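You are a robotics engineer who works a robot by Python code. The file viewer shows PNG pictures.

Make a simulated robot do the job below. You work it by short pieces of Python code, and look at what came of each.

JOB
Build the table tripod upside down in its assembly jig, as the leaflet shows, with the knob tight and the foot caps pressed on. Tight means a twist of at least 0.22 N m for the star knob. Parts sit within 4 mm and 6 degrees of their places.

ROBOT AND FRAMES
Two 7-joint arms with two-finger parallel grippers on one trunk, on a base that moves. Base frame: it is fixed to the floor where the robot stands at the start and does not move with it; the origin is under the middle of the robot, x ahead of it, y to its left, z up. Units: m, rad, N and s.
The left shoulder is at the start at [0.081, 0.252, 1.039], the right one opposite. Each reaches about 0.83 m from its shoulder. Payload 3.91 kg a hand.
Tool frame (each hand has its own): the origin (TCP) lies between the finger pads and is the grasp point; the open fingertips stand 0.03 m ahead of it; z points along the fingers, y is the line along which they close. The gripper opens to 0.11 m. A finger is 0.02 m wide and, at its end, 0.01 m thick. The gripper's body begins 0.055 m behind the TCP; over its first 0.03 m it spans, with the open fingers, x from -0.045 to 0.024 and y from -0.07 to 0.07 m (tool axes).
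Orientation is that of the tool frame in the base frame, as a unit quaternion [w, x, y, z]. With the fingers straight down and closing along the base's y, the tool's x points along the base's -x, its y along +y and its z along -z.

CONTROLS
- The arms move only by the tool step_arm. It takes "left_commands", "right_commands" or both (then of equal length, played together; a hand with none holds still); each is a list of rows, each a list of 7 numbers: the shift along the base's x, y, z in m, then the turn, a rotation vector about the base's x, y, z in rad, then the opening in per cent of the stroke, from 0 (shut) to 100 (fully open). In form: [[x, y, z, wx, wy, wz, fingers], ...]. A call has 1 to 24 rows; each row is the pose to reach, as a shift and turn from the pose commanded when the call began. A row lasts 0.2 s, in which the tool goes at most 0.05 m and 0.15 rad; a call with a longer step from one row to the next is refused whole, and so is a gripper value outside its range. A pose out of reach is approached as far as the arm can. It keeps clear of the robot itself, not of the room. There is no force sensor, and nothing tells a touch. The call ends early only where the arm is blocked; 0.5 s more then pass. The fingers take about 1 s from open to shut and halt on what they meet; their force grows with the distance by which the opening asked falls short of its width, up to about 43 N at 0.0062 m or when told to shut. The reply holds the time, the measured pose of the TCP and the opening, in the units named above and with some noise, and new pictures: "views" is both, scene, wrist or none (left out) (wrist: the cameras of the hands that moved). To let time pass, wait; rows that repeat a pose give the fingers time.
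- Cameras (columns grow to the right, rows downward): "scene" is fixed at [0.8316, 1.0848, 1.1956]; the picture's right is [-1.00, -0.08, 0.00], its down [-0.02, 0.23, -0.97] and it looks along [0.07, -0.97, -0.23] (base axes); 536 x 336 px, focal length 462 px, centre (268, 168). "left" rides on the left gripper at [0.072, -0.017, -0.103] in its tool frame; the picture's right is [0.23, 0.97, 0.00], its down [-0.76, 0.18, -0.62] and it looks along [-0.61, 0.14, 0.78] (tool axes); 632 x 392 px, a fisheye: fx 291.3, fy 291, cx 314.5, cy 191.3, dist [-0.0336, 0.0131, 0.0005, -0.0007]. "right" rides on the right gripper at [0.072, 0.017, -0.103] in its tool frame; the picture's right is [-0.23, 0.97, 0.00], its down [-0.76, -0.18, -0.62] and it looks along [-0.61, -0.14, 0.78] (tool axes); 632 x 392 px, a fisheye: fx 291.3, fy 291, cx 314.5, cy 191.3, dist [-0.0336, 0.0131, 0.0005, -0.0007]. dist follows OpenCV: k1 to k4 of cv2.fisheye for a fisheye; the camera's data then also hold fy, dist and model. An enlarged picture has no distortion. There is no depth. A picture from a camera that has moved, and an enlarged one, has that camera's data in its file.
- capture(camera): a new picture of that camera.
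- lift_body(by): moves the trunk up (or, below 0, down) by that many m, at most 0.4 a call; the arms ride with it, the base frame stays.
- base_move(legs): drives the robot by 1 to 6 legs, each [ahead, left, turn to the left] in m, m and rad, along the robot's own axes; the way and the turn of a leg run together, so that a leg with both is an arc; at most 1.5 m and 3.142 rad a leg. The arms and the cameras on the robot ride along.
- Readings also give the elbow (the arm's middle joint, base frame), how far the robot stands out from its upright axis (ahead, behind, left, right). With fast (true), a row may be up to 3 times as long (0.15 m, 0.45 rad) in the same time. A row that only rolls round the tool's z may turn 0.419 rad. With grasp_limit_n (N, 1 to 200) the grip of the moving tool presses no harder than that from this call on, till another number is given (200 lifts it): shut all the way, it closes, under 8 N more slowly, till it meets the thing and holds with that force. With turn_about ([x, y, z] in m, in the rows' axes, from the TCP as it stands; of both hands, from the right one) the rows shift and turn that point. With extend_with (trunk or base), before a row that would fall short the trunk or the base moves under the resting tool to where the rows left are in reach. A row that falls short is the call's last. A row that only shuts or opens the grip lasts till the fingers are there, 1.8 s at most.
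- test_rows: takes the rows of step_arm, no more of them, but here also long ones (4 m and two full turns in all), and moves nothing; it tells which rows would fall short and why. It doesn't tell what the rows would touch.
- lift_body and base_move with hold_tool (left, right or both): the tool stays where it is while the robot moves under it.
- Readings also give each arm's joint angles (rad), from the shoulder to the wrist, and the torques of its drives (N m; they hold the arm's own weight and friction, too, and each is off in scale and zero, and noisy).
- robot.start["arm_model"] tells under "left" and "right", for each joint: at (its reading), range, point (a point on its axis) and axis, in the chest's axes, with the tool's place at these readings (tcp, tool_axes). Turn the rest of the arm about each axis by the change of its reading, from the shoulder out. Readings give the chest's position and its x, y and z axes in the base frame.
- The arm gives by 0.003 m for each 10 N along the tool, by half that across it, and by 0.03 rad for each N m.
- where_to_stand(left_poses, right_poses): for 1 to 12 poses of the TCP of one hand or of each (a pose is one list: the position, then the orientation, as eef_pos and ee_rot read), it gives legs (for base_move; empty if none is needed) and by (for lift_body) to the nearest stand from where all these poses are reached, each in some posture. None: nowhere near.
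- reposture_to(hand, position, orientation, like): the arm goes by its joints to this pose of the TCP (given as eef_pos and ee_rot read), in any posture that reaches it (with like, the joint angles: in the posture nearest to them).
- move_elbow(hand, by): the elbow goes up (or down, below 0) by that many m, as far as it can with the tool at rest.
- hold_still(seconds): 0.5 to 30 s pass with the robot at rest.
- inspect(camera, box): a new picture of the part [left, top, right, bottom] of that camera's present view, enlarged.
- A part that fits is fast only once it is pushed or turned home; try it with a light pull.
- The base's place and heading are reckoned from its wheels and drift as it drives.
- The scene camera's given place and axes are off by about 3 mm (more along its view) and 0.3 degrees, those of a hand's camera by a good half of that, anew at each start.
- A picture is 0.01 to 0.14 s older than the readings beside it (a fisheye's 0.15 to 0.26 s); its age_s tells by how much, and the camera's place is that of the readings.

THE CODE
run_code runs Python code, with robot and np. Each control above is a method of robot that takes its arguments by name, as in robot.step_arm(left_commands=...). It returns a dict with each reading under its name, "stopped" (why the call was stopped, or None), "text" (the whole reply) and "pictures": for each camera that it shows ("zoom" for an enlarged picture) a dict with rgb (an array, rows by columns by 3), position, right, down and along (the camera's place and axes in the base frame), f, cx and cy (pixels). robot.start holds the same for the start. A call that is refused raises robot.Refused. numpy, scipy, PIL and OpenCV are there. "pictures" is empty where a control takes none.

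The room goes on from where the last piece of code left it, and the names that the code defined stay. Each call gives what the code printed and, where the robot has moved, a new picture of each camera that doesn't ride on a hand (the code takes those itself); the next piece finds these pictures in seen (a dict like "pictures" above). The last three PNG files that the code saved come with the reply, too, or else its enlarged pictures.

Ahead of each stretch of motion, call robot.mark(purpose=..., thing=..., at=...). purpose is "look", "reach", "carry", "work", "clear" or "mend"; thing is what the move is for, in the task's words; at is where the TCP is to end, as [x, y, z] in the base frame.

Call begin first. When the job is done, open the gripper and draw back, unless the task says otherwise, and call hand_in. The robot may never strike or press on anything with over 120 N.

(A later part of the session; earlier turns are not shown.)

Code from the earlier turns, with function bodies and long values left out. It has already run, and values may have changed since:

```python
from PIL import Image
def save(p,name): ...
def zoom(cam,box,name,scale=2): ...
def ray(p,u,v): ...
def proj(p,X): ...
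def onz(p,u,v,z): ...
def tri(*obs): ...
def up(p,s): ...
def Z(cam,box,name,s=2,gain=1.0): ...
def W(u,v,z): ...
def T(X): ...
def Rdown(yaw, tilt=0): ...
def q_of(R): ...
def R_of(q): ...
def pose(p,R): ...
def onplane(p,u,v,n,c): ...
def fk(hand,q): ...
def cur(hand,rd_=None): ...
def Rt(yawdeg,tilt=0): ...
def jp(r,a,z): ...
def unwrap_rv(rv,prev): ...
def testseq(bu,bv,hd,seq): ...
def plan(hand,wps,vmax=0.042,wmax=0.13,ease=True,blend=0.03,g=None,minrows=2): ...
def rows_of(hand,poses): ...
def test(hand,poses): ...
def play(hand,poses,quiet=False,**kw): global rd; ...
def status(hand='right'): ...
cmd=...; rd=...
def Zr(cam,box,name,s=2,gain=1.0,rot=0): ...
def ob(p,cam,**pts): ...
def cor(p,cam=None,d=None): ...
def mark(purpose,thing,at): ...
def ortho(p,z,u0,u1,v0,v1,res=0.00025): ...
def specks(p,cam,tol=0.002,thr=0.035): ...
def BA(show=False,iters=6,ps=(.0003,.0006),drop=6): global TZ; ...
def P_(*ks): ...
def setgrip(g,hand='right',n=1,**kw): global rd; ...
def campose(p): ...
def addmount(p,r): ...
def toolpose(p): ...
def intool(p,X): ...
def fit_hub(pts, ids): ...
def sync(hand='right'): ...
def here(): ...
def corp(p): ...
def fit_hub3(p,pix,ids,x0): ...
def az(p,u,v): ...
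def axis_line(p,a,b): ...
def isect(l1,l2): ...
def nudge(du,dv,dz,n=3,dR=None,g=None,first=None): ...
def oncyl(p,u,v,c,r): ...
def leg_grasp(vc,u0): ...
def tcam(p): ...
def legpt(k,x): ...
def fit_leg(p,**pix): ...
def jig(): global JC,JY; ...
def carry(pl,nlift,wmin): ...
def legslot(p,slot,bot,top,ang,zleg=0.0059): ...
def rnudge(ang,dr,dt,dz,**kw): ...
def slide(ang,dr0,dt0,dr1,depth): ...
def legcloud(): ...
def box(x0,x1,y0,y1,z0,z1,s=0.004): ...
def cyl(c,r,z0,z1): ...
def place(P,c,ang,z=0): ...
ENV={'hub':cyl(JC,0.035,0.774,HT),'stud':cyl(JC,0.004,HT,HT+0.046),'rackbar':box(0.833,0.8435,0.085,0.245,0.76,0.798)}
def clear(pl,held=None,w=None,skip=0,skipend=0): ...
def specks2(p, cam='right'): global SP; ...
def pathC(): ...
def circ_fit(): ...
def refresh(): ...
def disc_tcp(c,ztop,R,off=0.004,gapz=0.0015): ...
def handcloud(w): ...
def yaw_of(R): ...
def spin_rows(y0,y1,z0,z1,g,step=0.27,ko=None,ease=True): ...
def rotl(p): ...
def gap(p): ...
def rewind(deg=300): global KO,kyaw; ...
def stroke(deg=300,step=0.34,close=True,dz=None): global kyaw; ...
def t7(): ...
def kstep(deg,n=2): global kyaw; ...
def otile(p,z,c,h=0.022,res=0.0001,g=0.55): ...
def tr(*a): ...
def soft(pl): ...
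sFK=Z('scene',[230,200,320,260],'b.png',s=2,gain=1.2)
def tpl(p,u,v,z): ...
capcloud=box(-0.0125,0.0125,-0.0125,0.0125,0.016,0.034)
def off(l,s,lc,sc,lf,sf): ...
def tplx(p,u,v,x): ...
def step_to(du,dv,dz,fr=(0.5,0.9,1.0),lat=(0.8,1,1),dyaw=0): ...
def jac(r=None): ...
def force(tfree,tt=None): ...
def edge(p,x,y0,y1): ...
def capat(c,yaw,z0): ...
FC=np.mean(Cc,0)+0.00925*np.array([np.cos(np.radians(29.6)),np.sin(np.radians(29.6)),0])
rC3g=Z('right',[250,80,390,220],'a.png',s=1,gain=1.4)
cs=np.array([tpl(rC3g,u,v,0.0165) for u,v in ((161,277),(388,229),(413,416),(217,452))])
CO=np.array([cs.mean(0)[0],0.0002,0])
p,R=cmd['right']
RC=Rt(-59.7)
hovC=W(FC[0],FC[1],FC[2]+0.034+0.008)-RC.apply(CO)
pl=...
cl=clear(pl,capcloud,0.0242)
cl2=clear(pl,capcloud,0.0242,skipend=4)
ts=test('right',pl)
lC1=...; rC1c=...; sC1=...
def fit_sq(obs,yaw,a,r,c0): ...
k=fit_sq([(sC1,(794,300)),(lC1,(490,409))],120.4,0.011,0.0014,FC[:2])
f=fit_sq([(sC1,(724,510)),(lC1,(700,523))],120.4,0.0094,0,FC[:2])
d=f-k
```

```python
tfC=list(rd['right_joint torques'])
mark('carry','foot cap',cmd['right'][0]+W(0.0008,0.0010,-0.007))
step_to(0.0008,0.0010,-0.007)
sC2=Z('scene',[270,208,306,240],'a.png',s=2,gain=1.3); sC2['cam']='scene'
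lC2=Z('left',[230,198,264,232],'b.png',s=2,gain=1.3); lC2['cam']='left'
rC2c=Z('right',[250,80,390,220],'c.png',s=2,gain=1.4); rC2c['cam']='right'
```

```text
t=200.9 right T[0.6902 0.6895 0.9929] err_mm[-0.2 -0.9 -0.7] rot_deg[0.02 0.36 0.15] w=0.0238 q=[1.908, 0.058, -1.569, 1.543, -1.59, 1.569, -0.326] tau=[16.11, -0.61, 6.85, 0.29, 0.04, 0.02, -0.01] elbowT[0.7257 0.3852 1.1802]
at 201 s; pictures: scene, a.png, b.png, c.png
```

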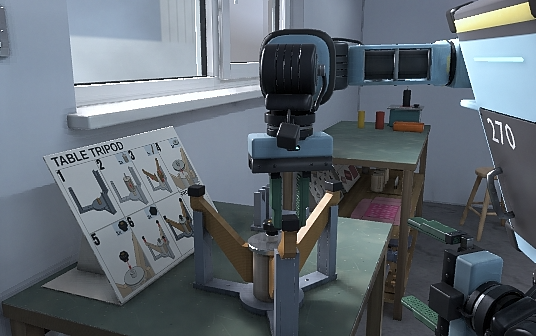

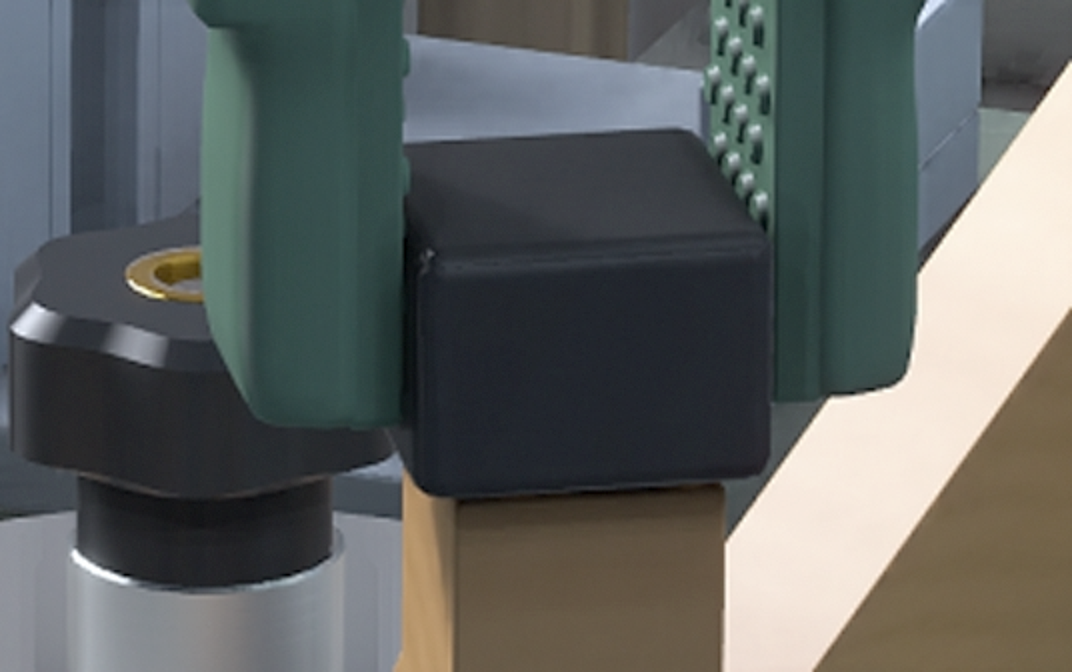

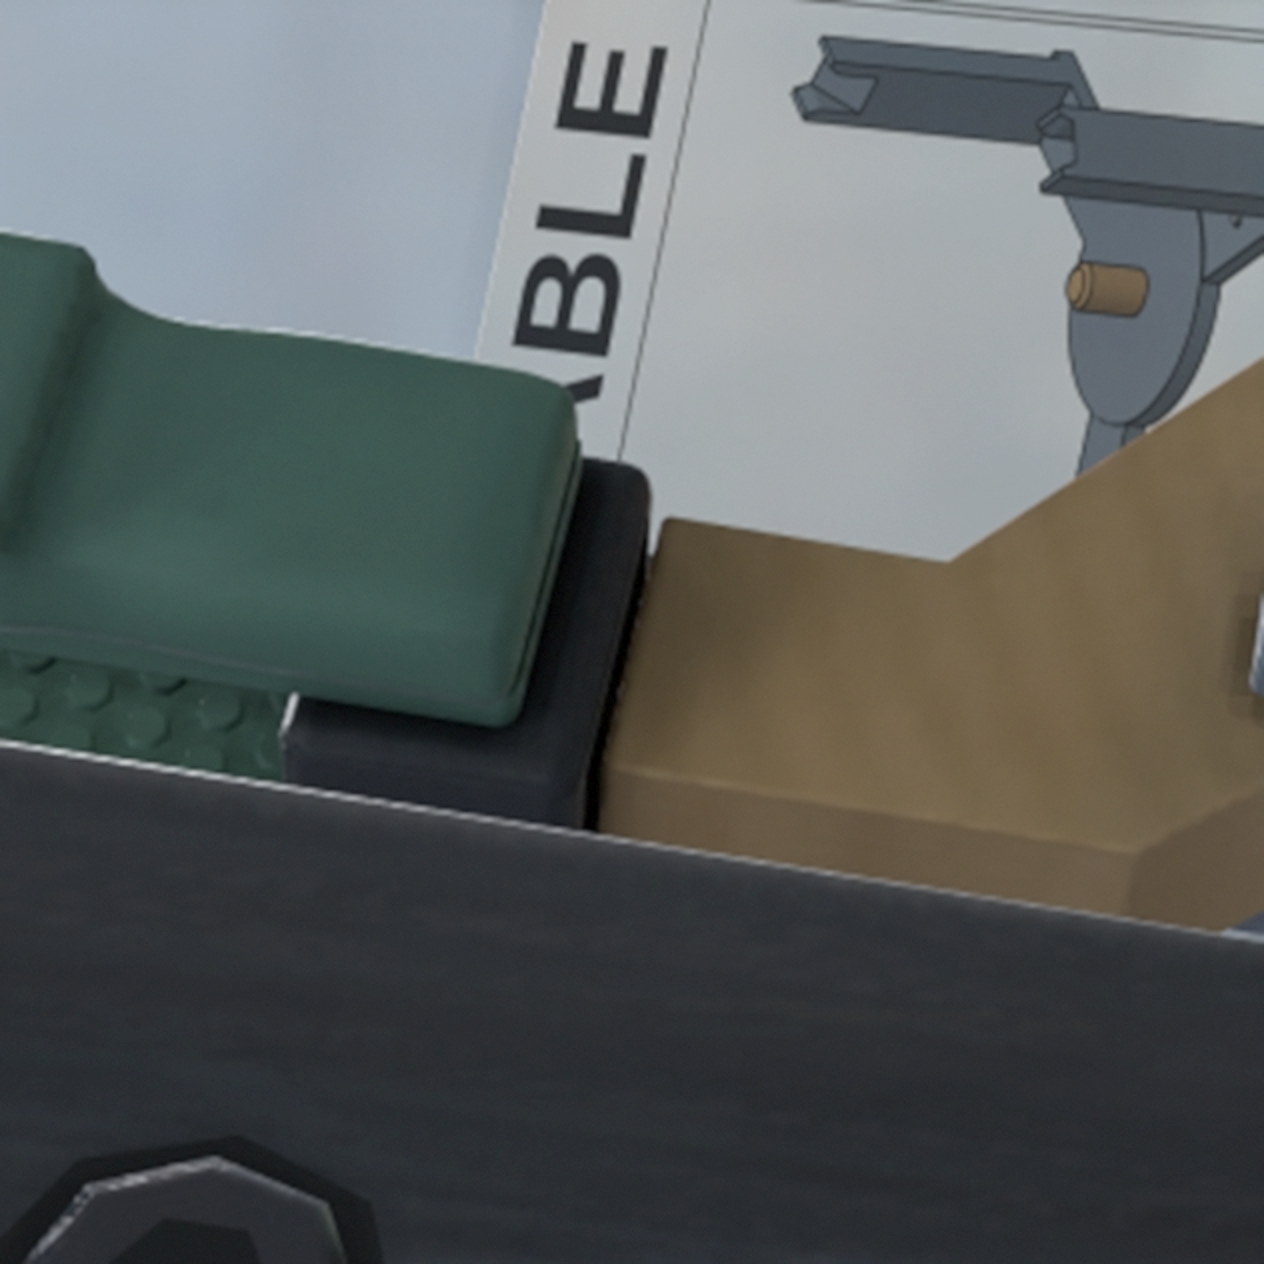

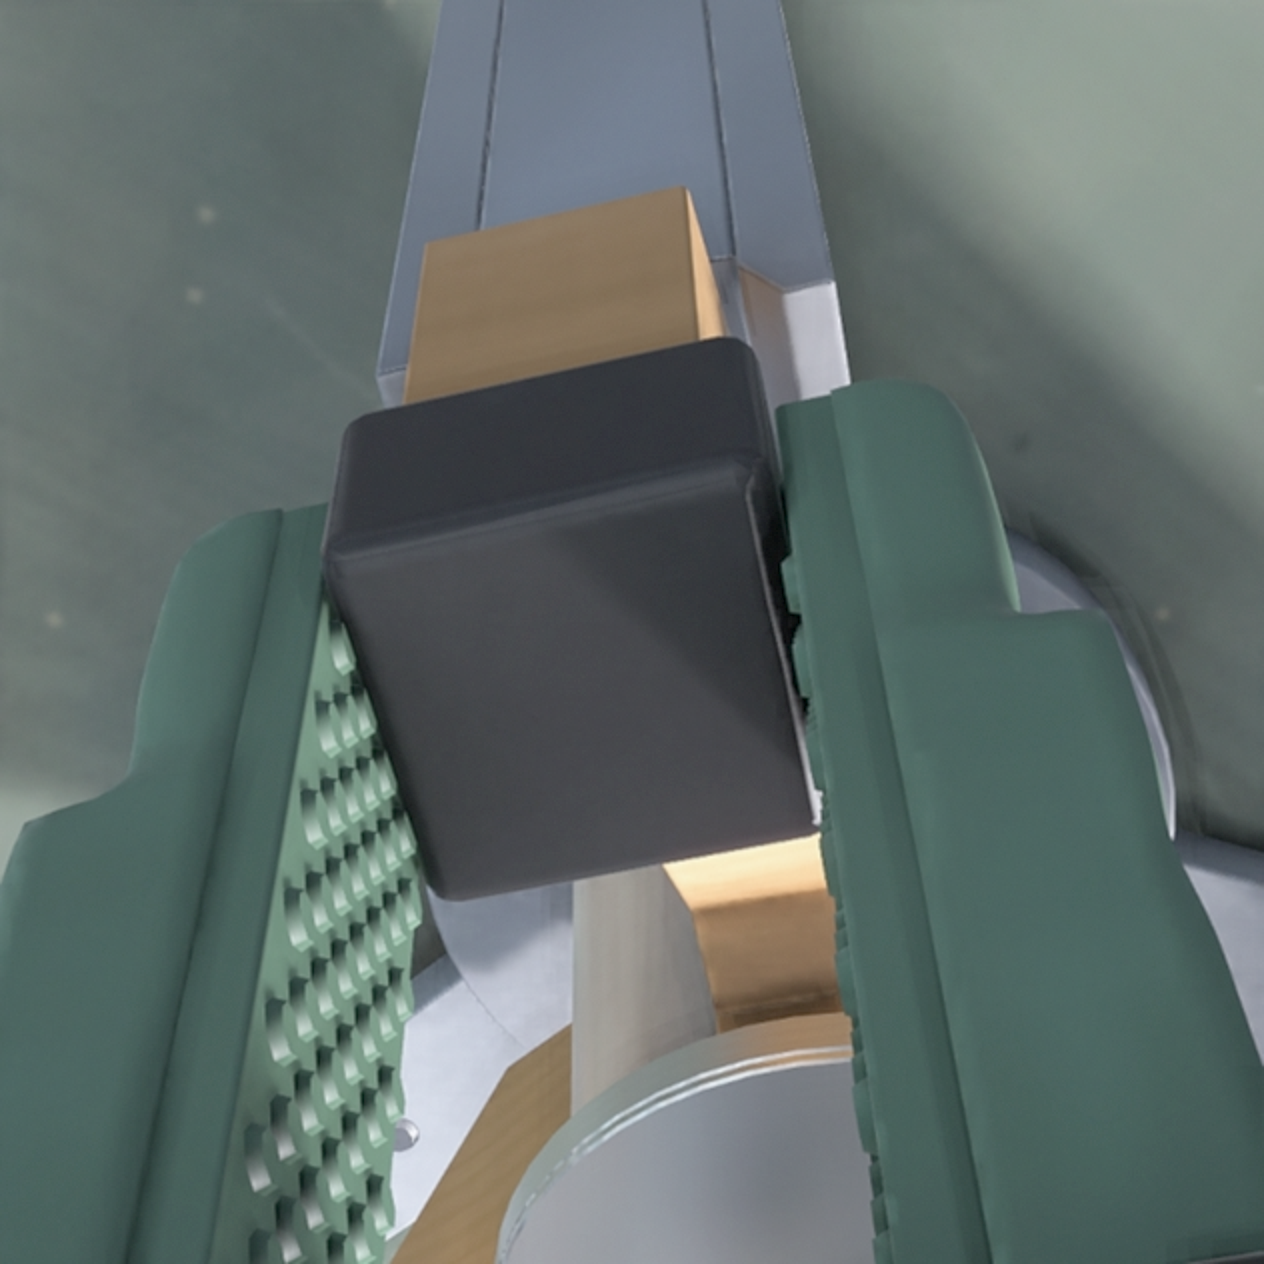

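```python
k=fit_sq([(sC2,(770,420)),(lC2,(610,461))],120.4,0.011,0.0014,FC[:2])
f=fit_sq([(sC2,(724,510)),(lC2,(700,522))],120.4,0.0094,0,FC[:2])
d=f-k; print(d*1000,'tool y',d@T(RC.apply([0,1,0]))[:2]*1000,'x',d@T(RC.apply([1,0,0]))[:2]*1000)
print('foot',[tplx(rC2c,u,v,CO[0]+0.0094) for u,v in ((403,402),(698,340),(426,243),(686,186))])
if np.linalg.norm(d)<0.0012:
    mark('carry','foot cap',cmd['right'][0]+W(d[0],d[1],-0.014))
    step_to(d[0]*0.8,d[1]*0.8,-0.006,fr=(0.25,0.6,1.0),lat=(1,1,1))
    print(force(tfC))
    sC3=Z('scene',[270,216,306,248],'a.png',s=2,gain=1.3); sC3['cam']='scene'
    lC3=Z('left',[238,200,272,234],'b.png',s=1,gain=1.3); lC3['cam']='left'
```

```text
[-0.0925 -0.7619] tool y -0.4642555472769569 x -0.6111643593905406
foot [array([ 0.0089, -0.0097,  0.0404]), array([0.0089, 0.0091, 0.0401]), array([ 0.0089, -0.0096,  0.0669]), array([0.0089, 0.0092, 0.0665])]
t=202.0 right T[0.6911 0.6888 0.986 ] err_mm[ 0.9 -1.  -1.6] rot_deg[0.02 0.36 0.15] w=0.0238 q=[1.899, 0.059, -1.576, 1.545, -1.599, 1.562, -0.326] tau=[15.51, -1.23, 6.59, 0.54, -0.14, -0.21, 0.06] elbowT[0.7241 0.3833 1.1795]
[-0.9 -0.1 -0.9]
at 202 s; pictures: scene, a.png, b.png
```

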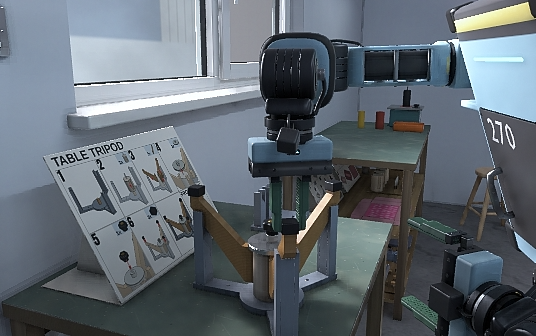

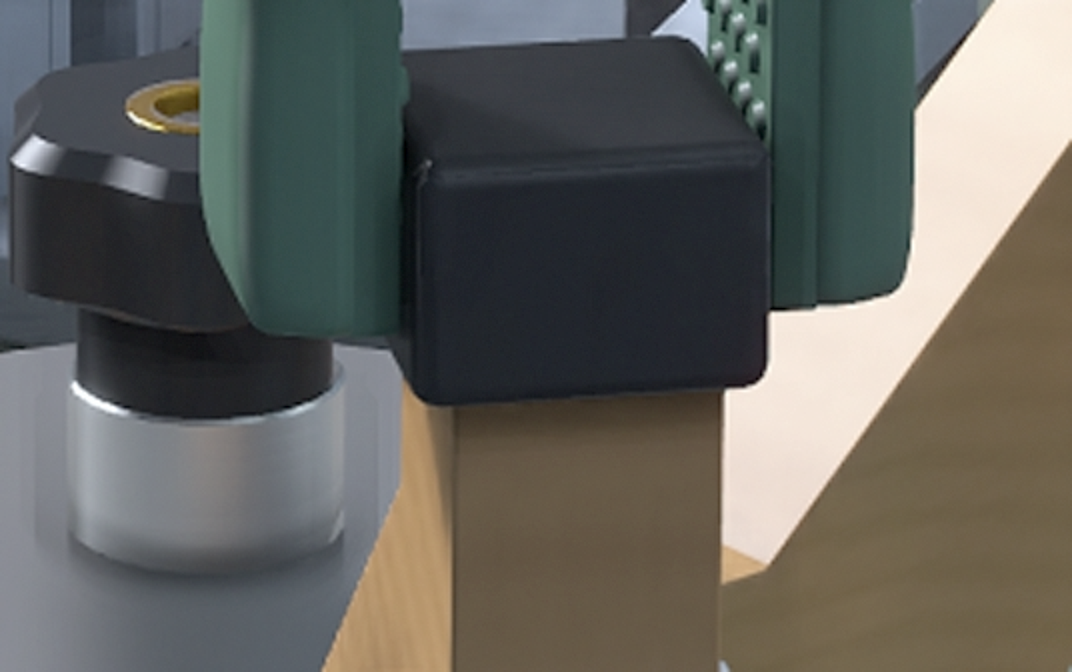

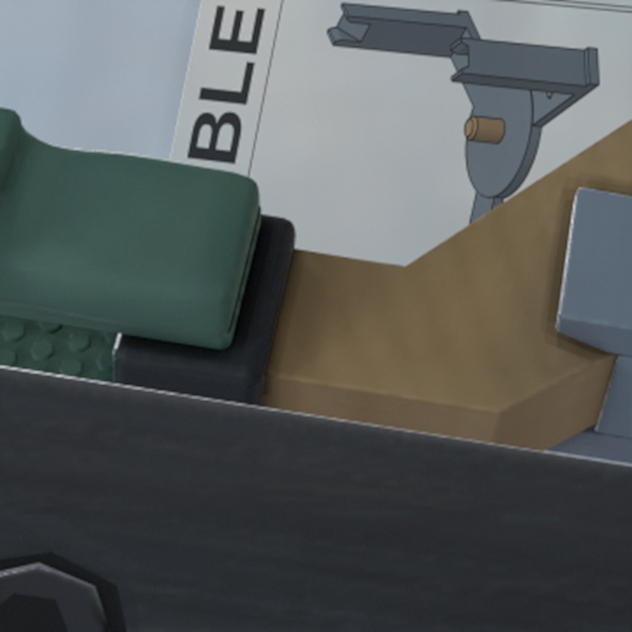

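```python
mark('work','foot cap',cmd['right'][0]+W(0,0,-0.0085))
step_to(0,0,-0.0085-0.019,fr=(0.13,0.3,0.5,0.72,0.92,1.0),lat=(1,)*6)
print(force(tfC))
sC4=Z('scene',[270,216,306,248],'a.png',s=2,gain=1.3); sC4['cam']='scene'
lC4=Z('left',[238,200,272,234],'b.png',s=2,gain=1.3); lC4['cam']='left'
print([edge(s,600,300,640) for s in (sC3,sC4)])
```

```text
t=203.4 right T[0.6909 0.688  0.9797] err_mm[ 0.7 -1.8 19.6] rot_deg[ 0.17 -0.19  0.22] w=0.0238 q=[1.885, 0.058, -1.602, 1.538, -1.613, 1.532, -0.33] tau=[0.27, -0.58, -4.86, 0.68, -0.19, -1.67, 0.1] elbowT[0.7235 0.3836 1.182 ]
[ -0.8   2.5 -38.7]
[401, 507]
at 203 s; pictures: scene, a.png, b.png
```

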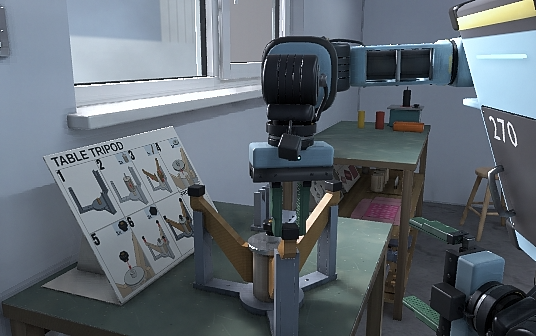

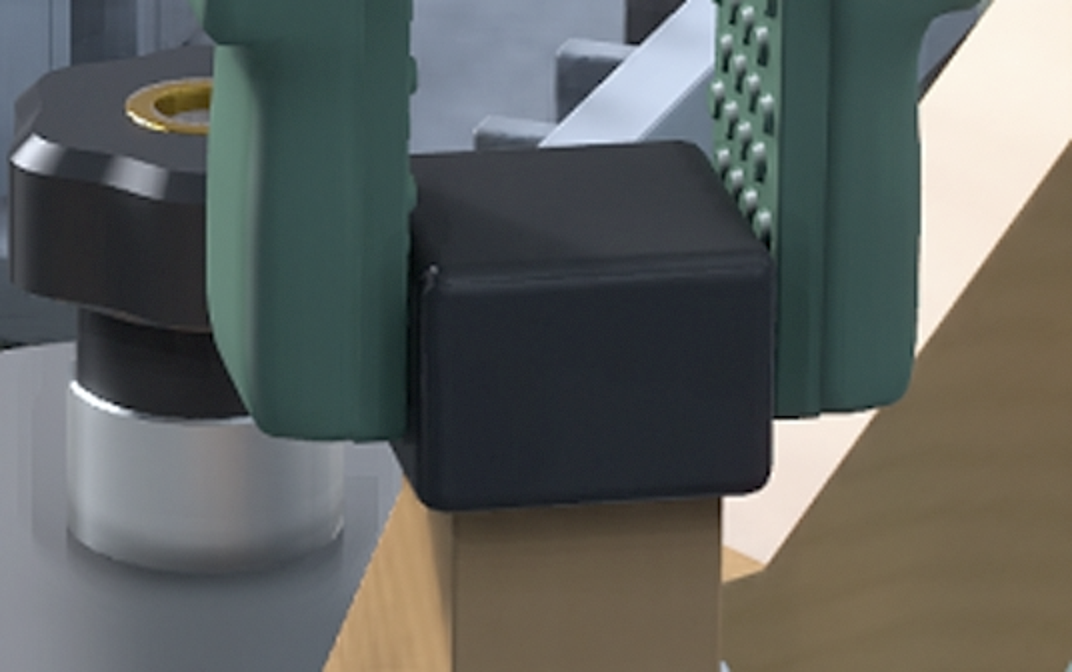

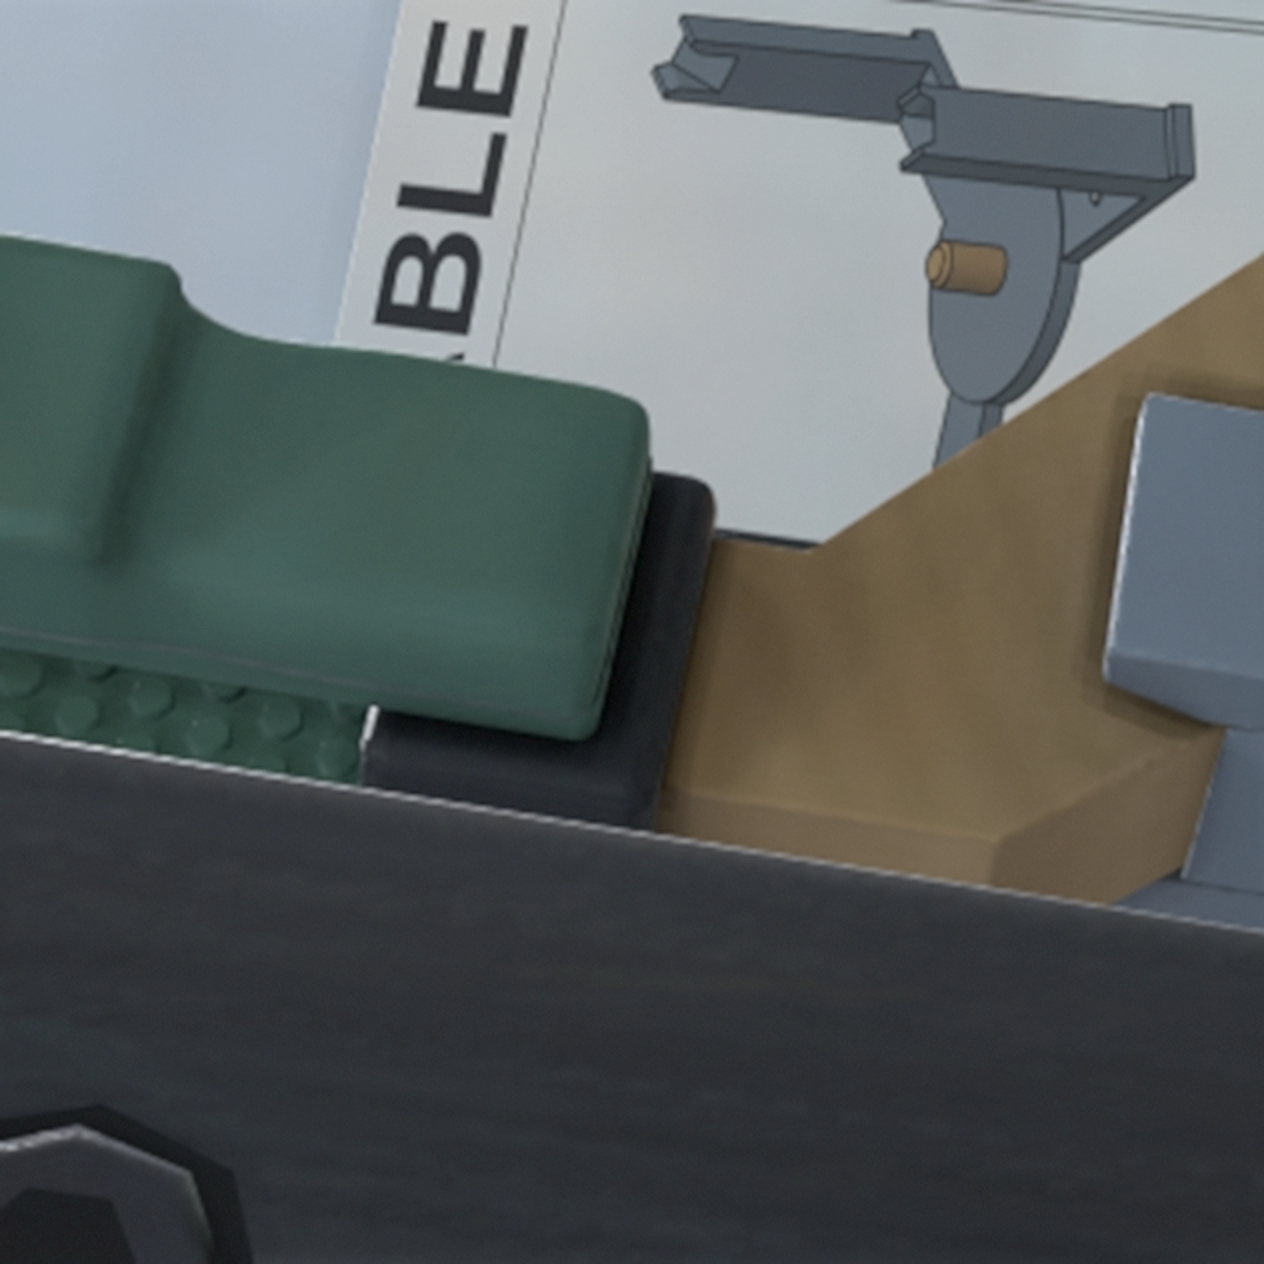

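```python
mark('work','foot cap',cmd['right'][0]*[1,1,0]+[0,0,0.981])
step_to(0,0,0.9826-cmd['right'][0][2],fr=(0.3,0.62,0.85,0.96,1.0),lat=(1,)*5)
print(force(tfC))
sC5=Z('scene',[270,216,306,248],'a.png',s=2,gain=1.3); sC5['cam']='scene'
lC5=Z('left',[238,200,272,234],'b.png',s=2,gain=1.3); lC5['cam']='left'
print([edge(s,600,300,640) for s in (sC3,sC4,sC5)])
```

```text
t=204.6 right T[0.6914 0.688  0.9791] err_mm[ 1.1 -1.8 -3.5] rot_deg[0.4  0.09 0.15] w=0.0238 q=[1.89, 0.063, -1.599, 1.55, -1.607, 1.534, -0.325] tau=[18.06, 0.13, 8.4, 0.72, 0.0, 0.19, 0.07] elbowT[0.7259 0.3796 1.1805]
[-0.4 -3.8  6.3]
[401, 507, 485]
at 205 s; pictures: scene, a.png, b.png
```

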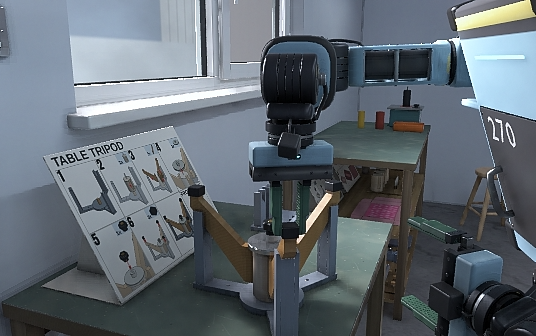

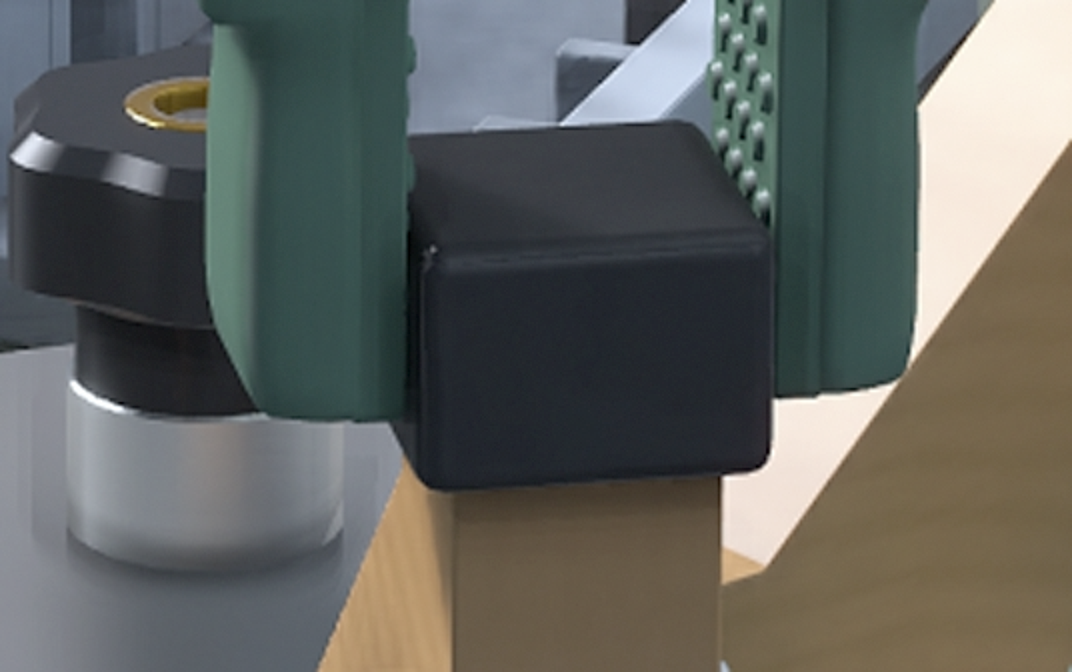

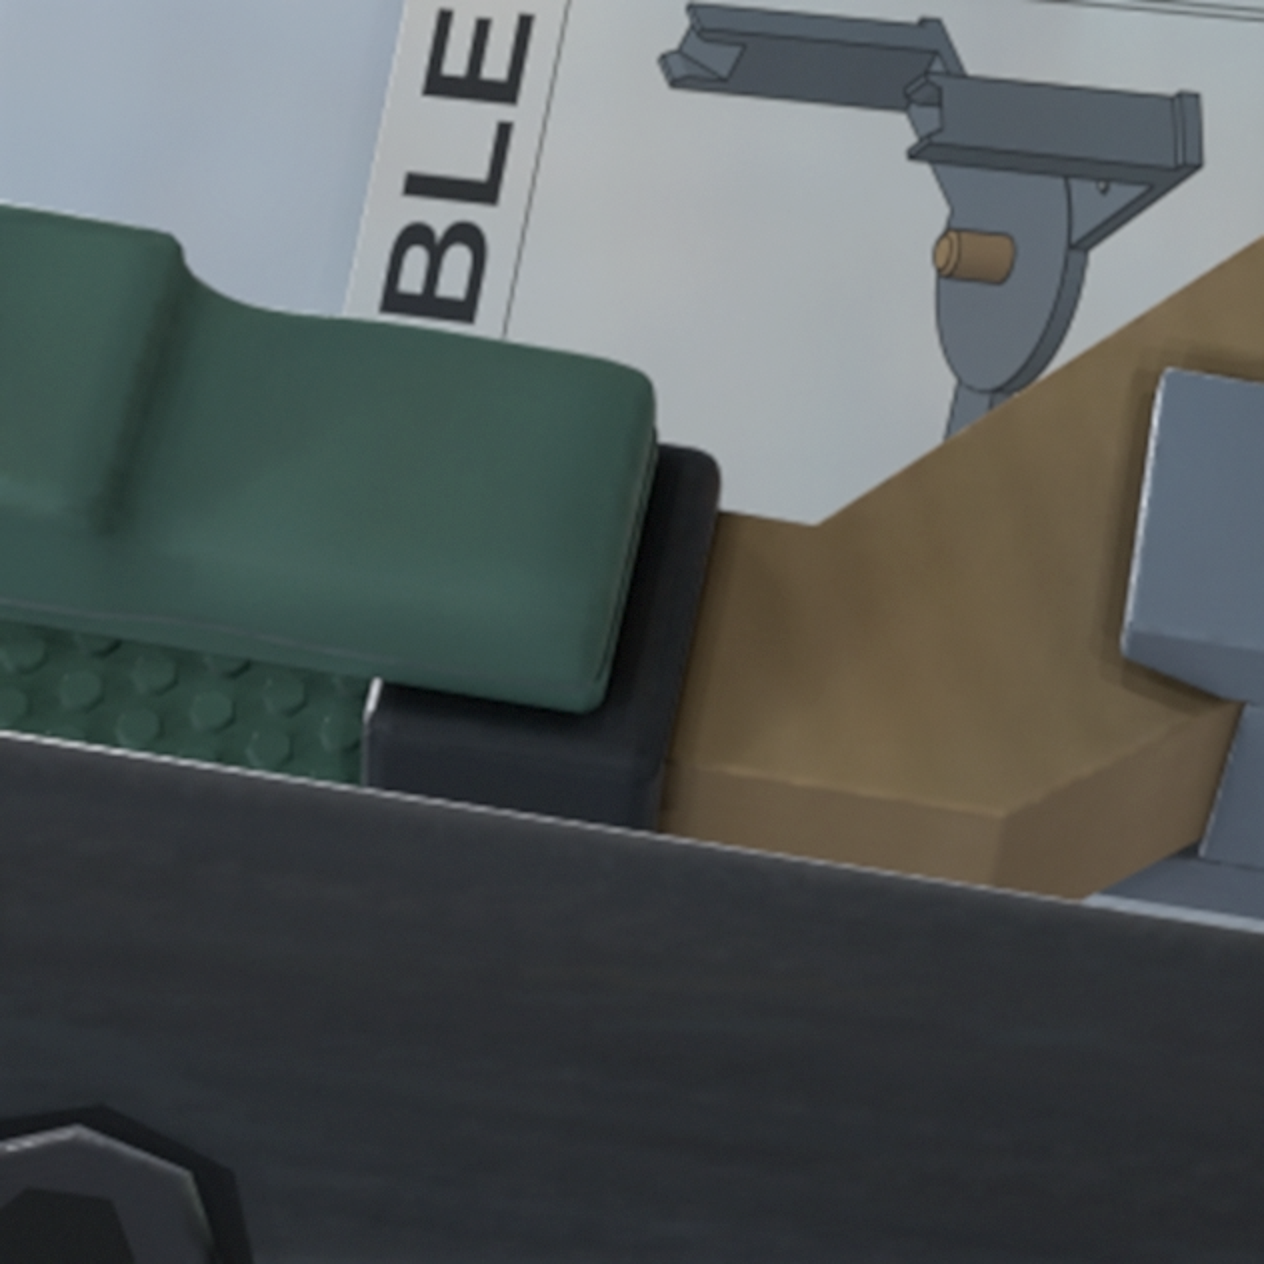

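```python
ENV['capC']=capat(FC,120.3,0.946)
p,R=cmd['right']
end=W(0.70,0.56,1.11)
mark('clear','foot cap',end)
play('right',[(p+[0,0,-0.0025],R,0),(p+[0,0,-0.0025],R,40)])
p,R=cmd['right']
pl=plan('right',[(p+np.array([0,0,0.06]),R,55),(end,Rt(-40),100)],vmax=0.04,blend=0.02)
cl=clear(pl); ts=test('right',pl); print(len(pl),cl,ts)
if 'every row' in str(ts) and min(v[0] for v in cl.values())>0.006:
    play('right',pl)
sE=Z('scene',[175,170,355,336],'a.png',s=2,gain=1.25); sE['cam']='scene'
lE=Z('left',[225,0,445,260],'b.png',s=2,gain=1.2); lE['cam']='left'
rE=robot.capture(camera='right')['pictures']['right']; rE['cam']='right'; Image.fromarray((255*(rE['rgb']/255.)**0.8).astype(np.uint8)).resize((1264,784)).save('c.png')
```

```text
t=205.7 right T[0.6917 0.688  0.979 ] err_mm[ 1.4 -1.8 -1.1] rot_deg[0.4  0.09 0.15] w=0.044 q=[1.888, 0.063, -1.599, 1.548, -1.607, 1.534, -0.326] tau=[15.18, -1.09, 6.22, 0.54, -0.07, -0.18, 0.01] elbowT[0.7259 0.3796 1.1805]
7 {'postC': (0.034, 1), 'legC': (0.014, 1), 'capC': (0.011, 1)} every row is in reach
t=207.6 right T[0.6997 0.5583 1.1093] err_mm[-0.3 -1.7 -0.7] rot_deg[-0.02 -0.11 -0.02] w=0.1098 q=[2.051, 0.433, -1.391, 1.909, -1.386, 1.749, -0.651] tau=[15.17, -0.22, 6.33, -0.12, 0.01, -0.04, 0.02] elbowT[0.7384 0.2581 1.2386]
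at 208 s; pictures: scene, a.png, b.png, c.png
```

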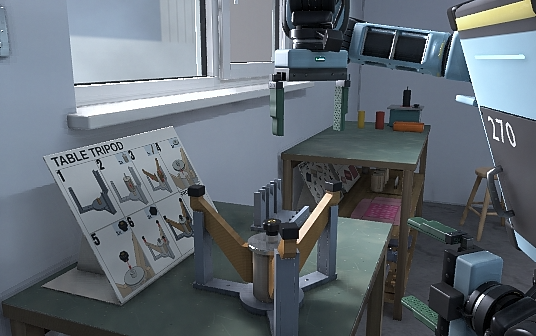

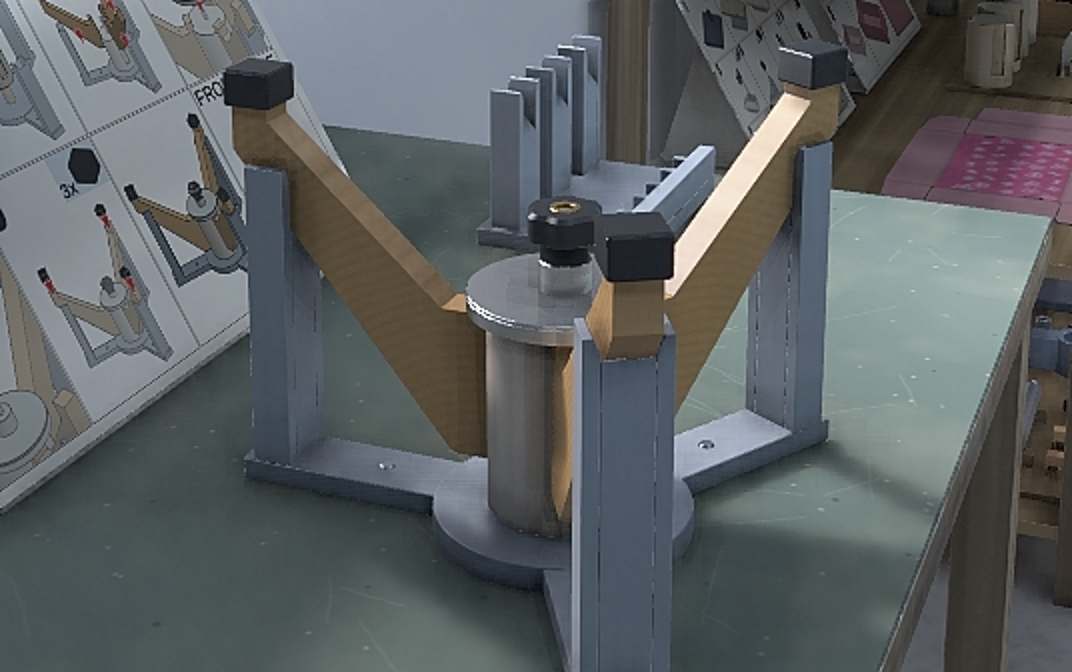

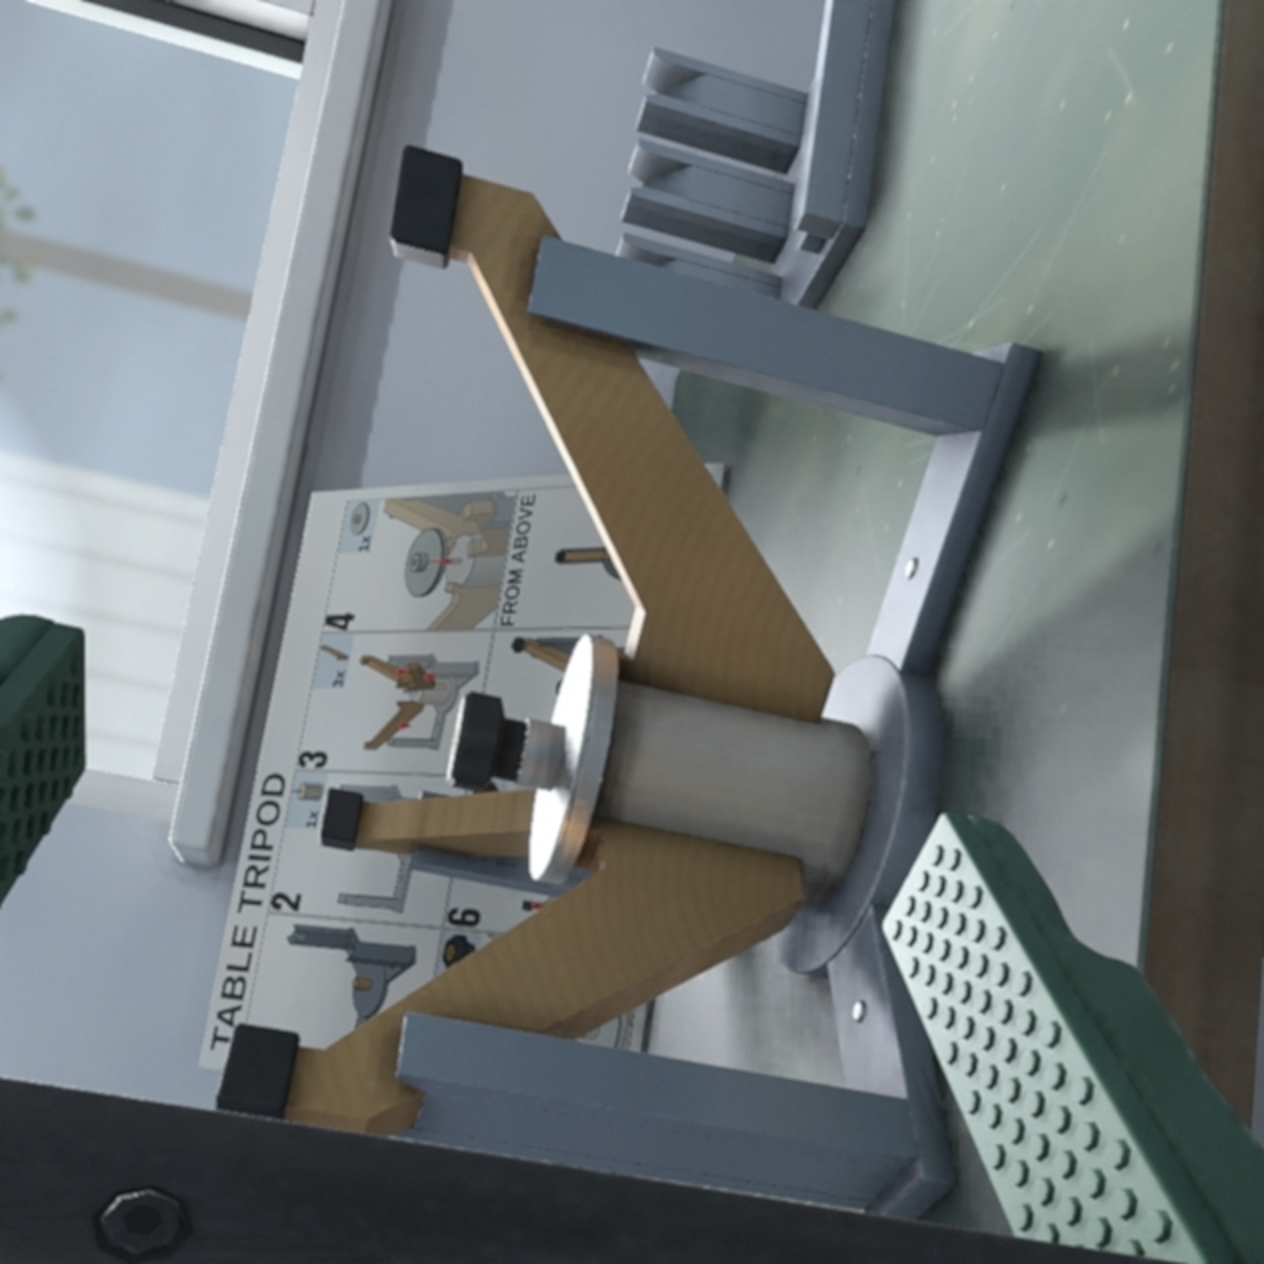

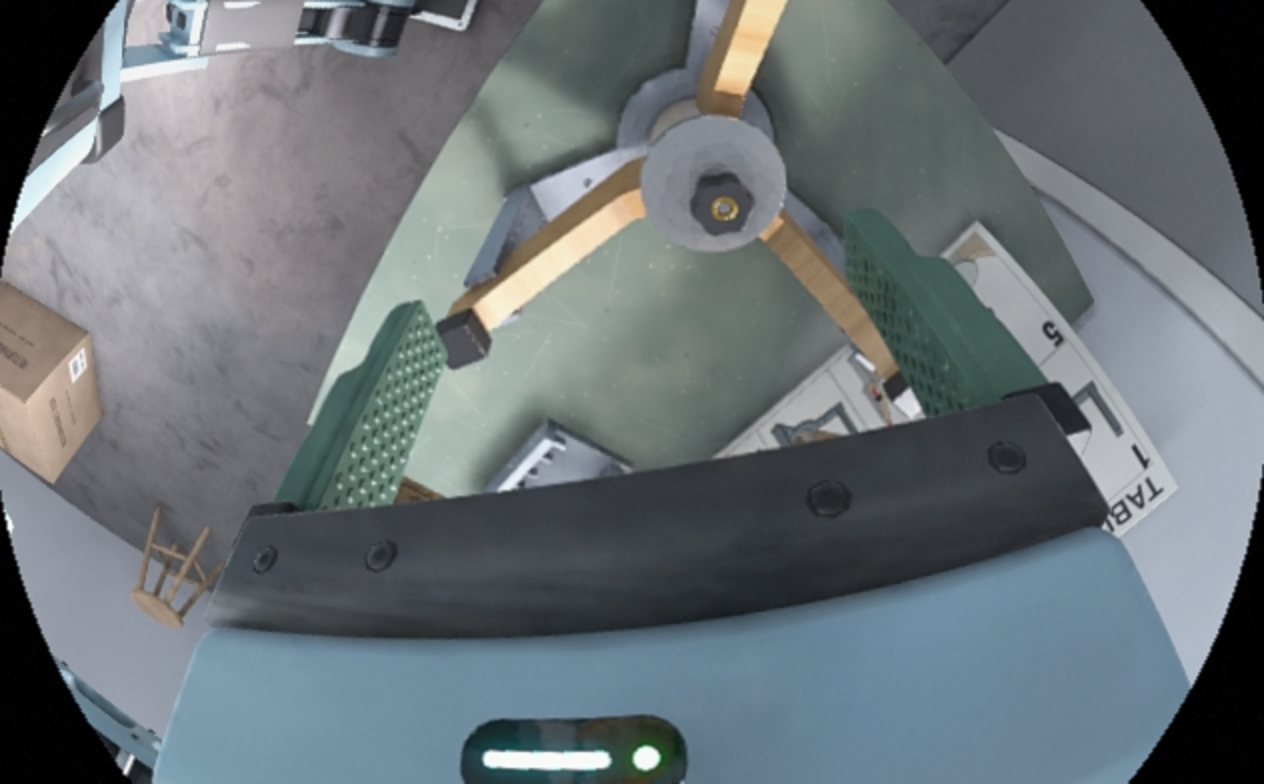

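```python
a=Z('scene',[178,170,214,202],'a.png',s=2,gain=1.3); b=Z('scene',[316,168,352,200],'a.png',s=2,gain=1.3); c_=Z('scene',[270,216,306,248],'a.png',s=2,gain=1.3)
print(edge(a,640,400,650),edge(b,450,340,600),edge(c_,600,300,640))
Image.fromarray((255*(np.hstack([a['rgb'][250:,300:800],b['rgb'][250:,280:780],c_['rgb'][100:522,340:840]])/255.)**0.75).astype(np.uint8)).save('a.png')
k2=Z('scene',[230,200,320,260],'b.png',s=2,gain=1.2)
Image.fromarray((255*(np.hstack([sFK['rgb'][170:640,200:620],k2['rgb'][170:640,200:620]])/255.)**0.7).astype(np.uint8)).save('b.png')
```

```text
554 487 497
at 208 s; pictures: a.png, b.png
```

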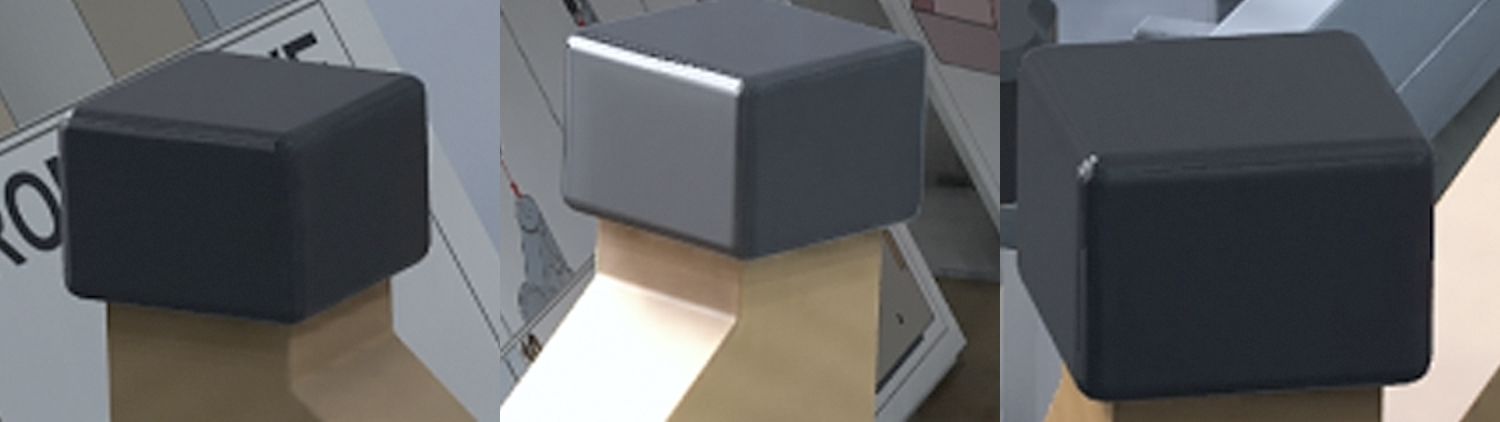

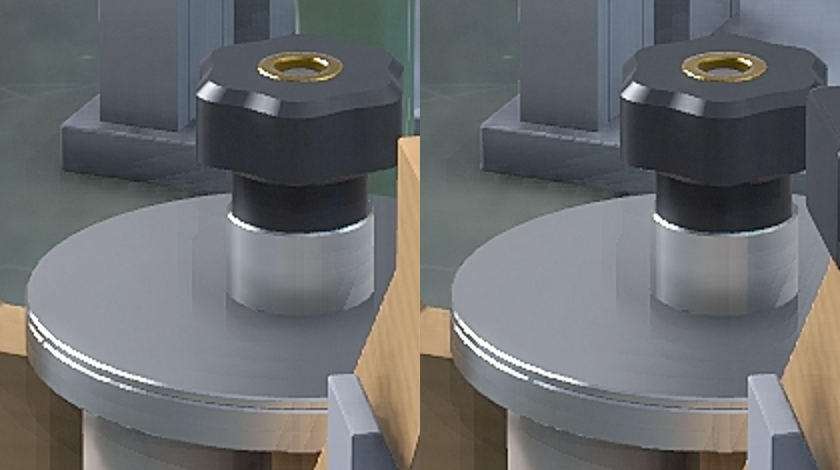

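Request:
hand_in()

```text
Handed in.
```

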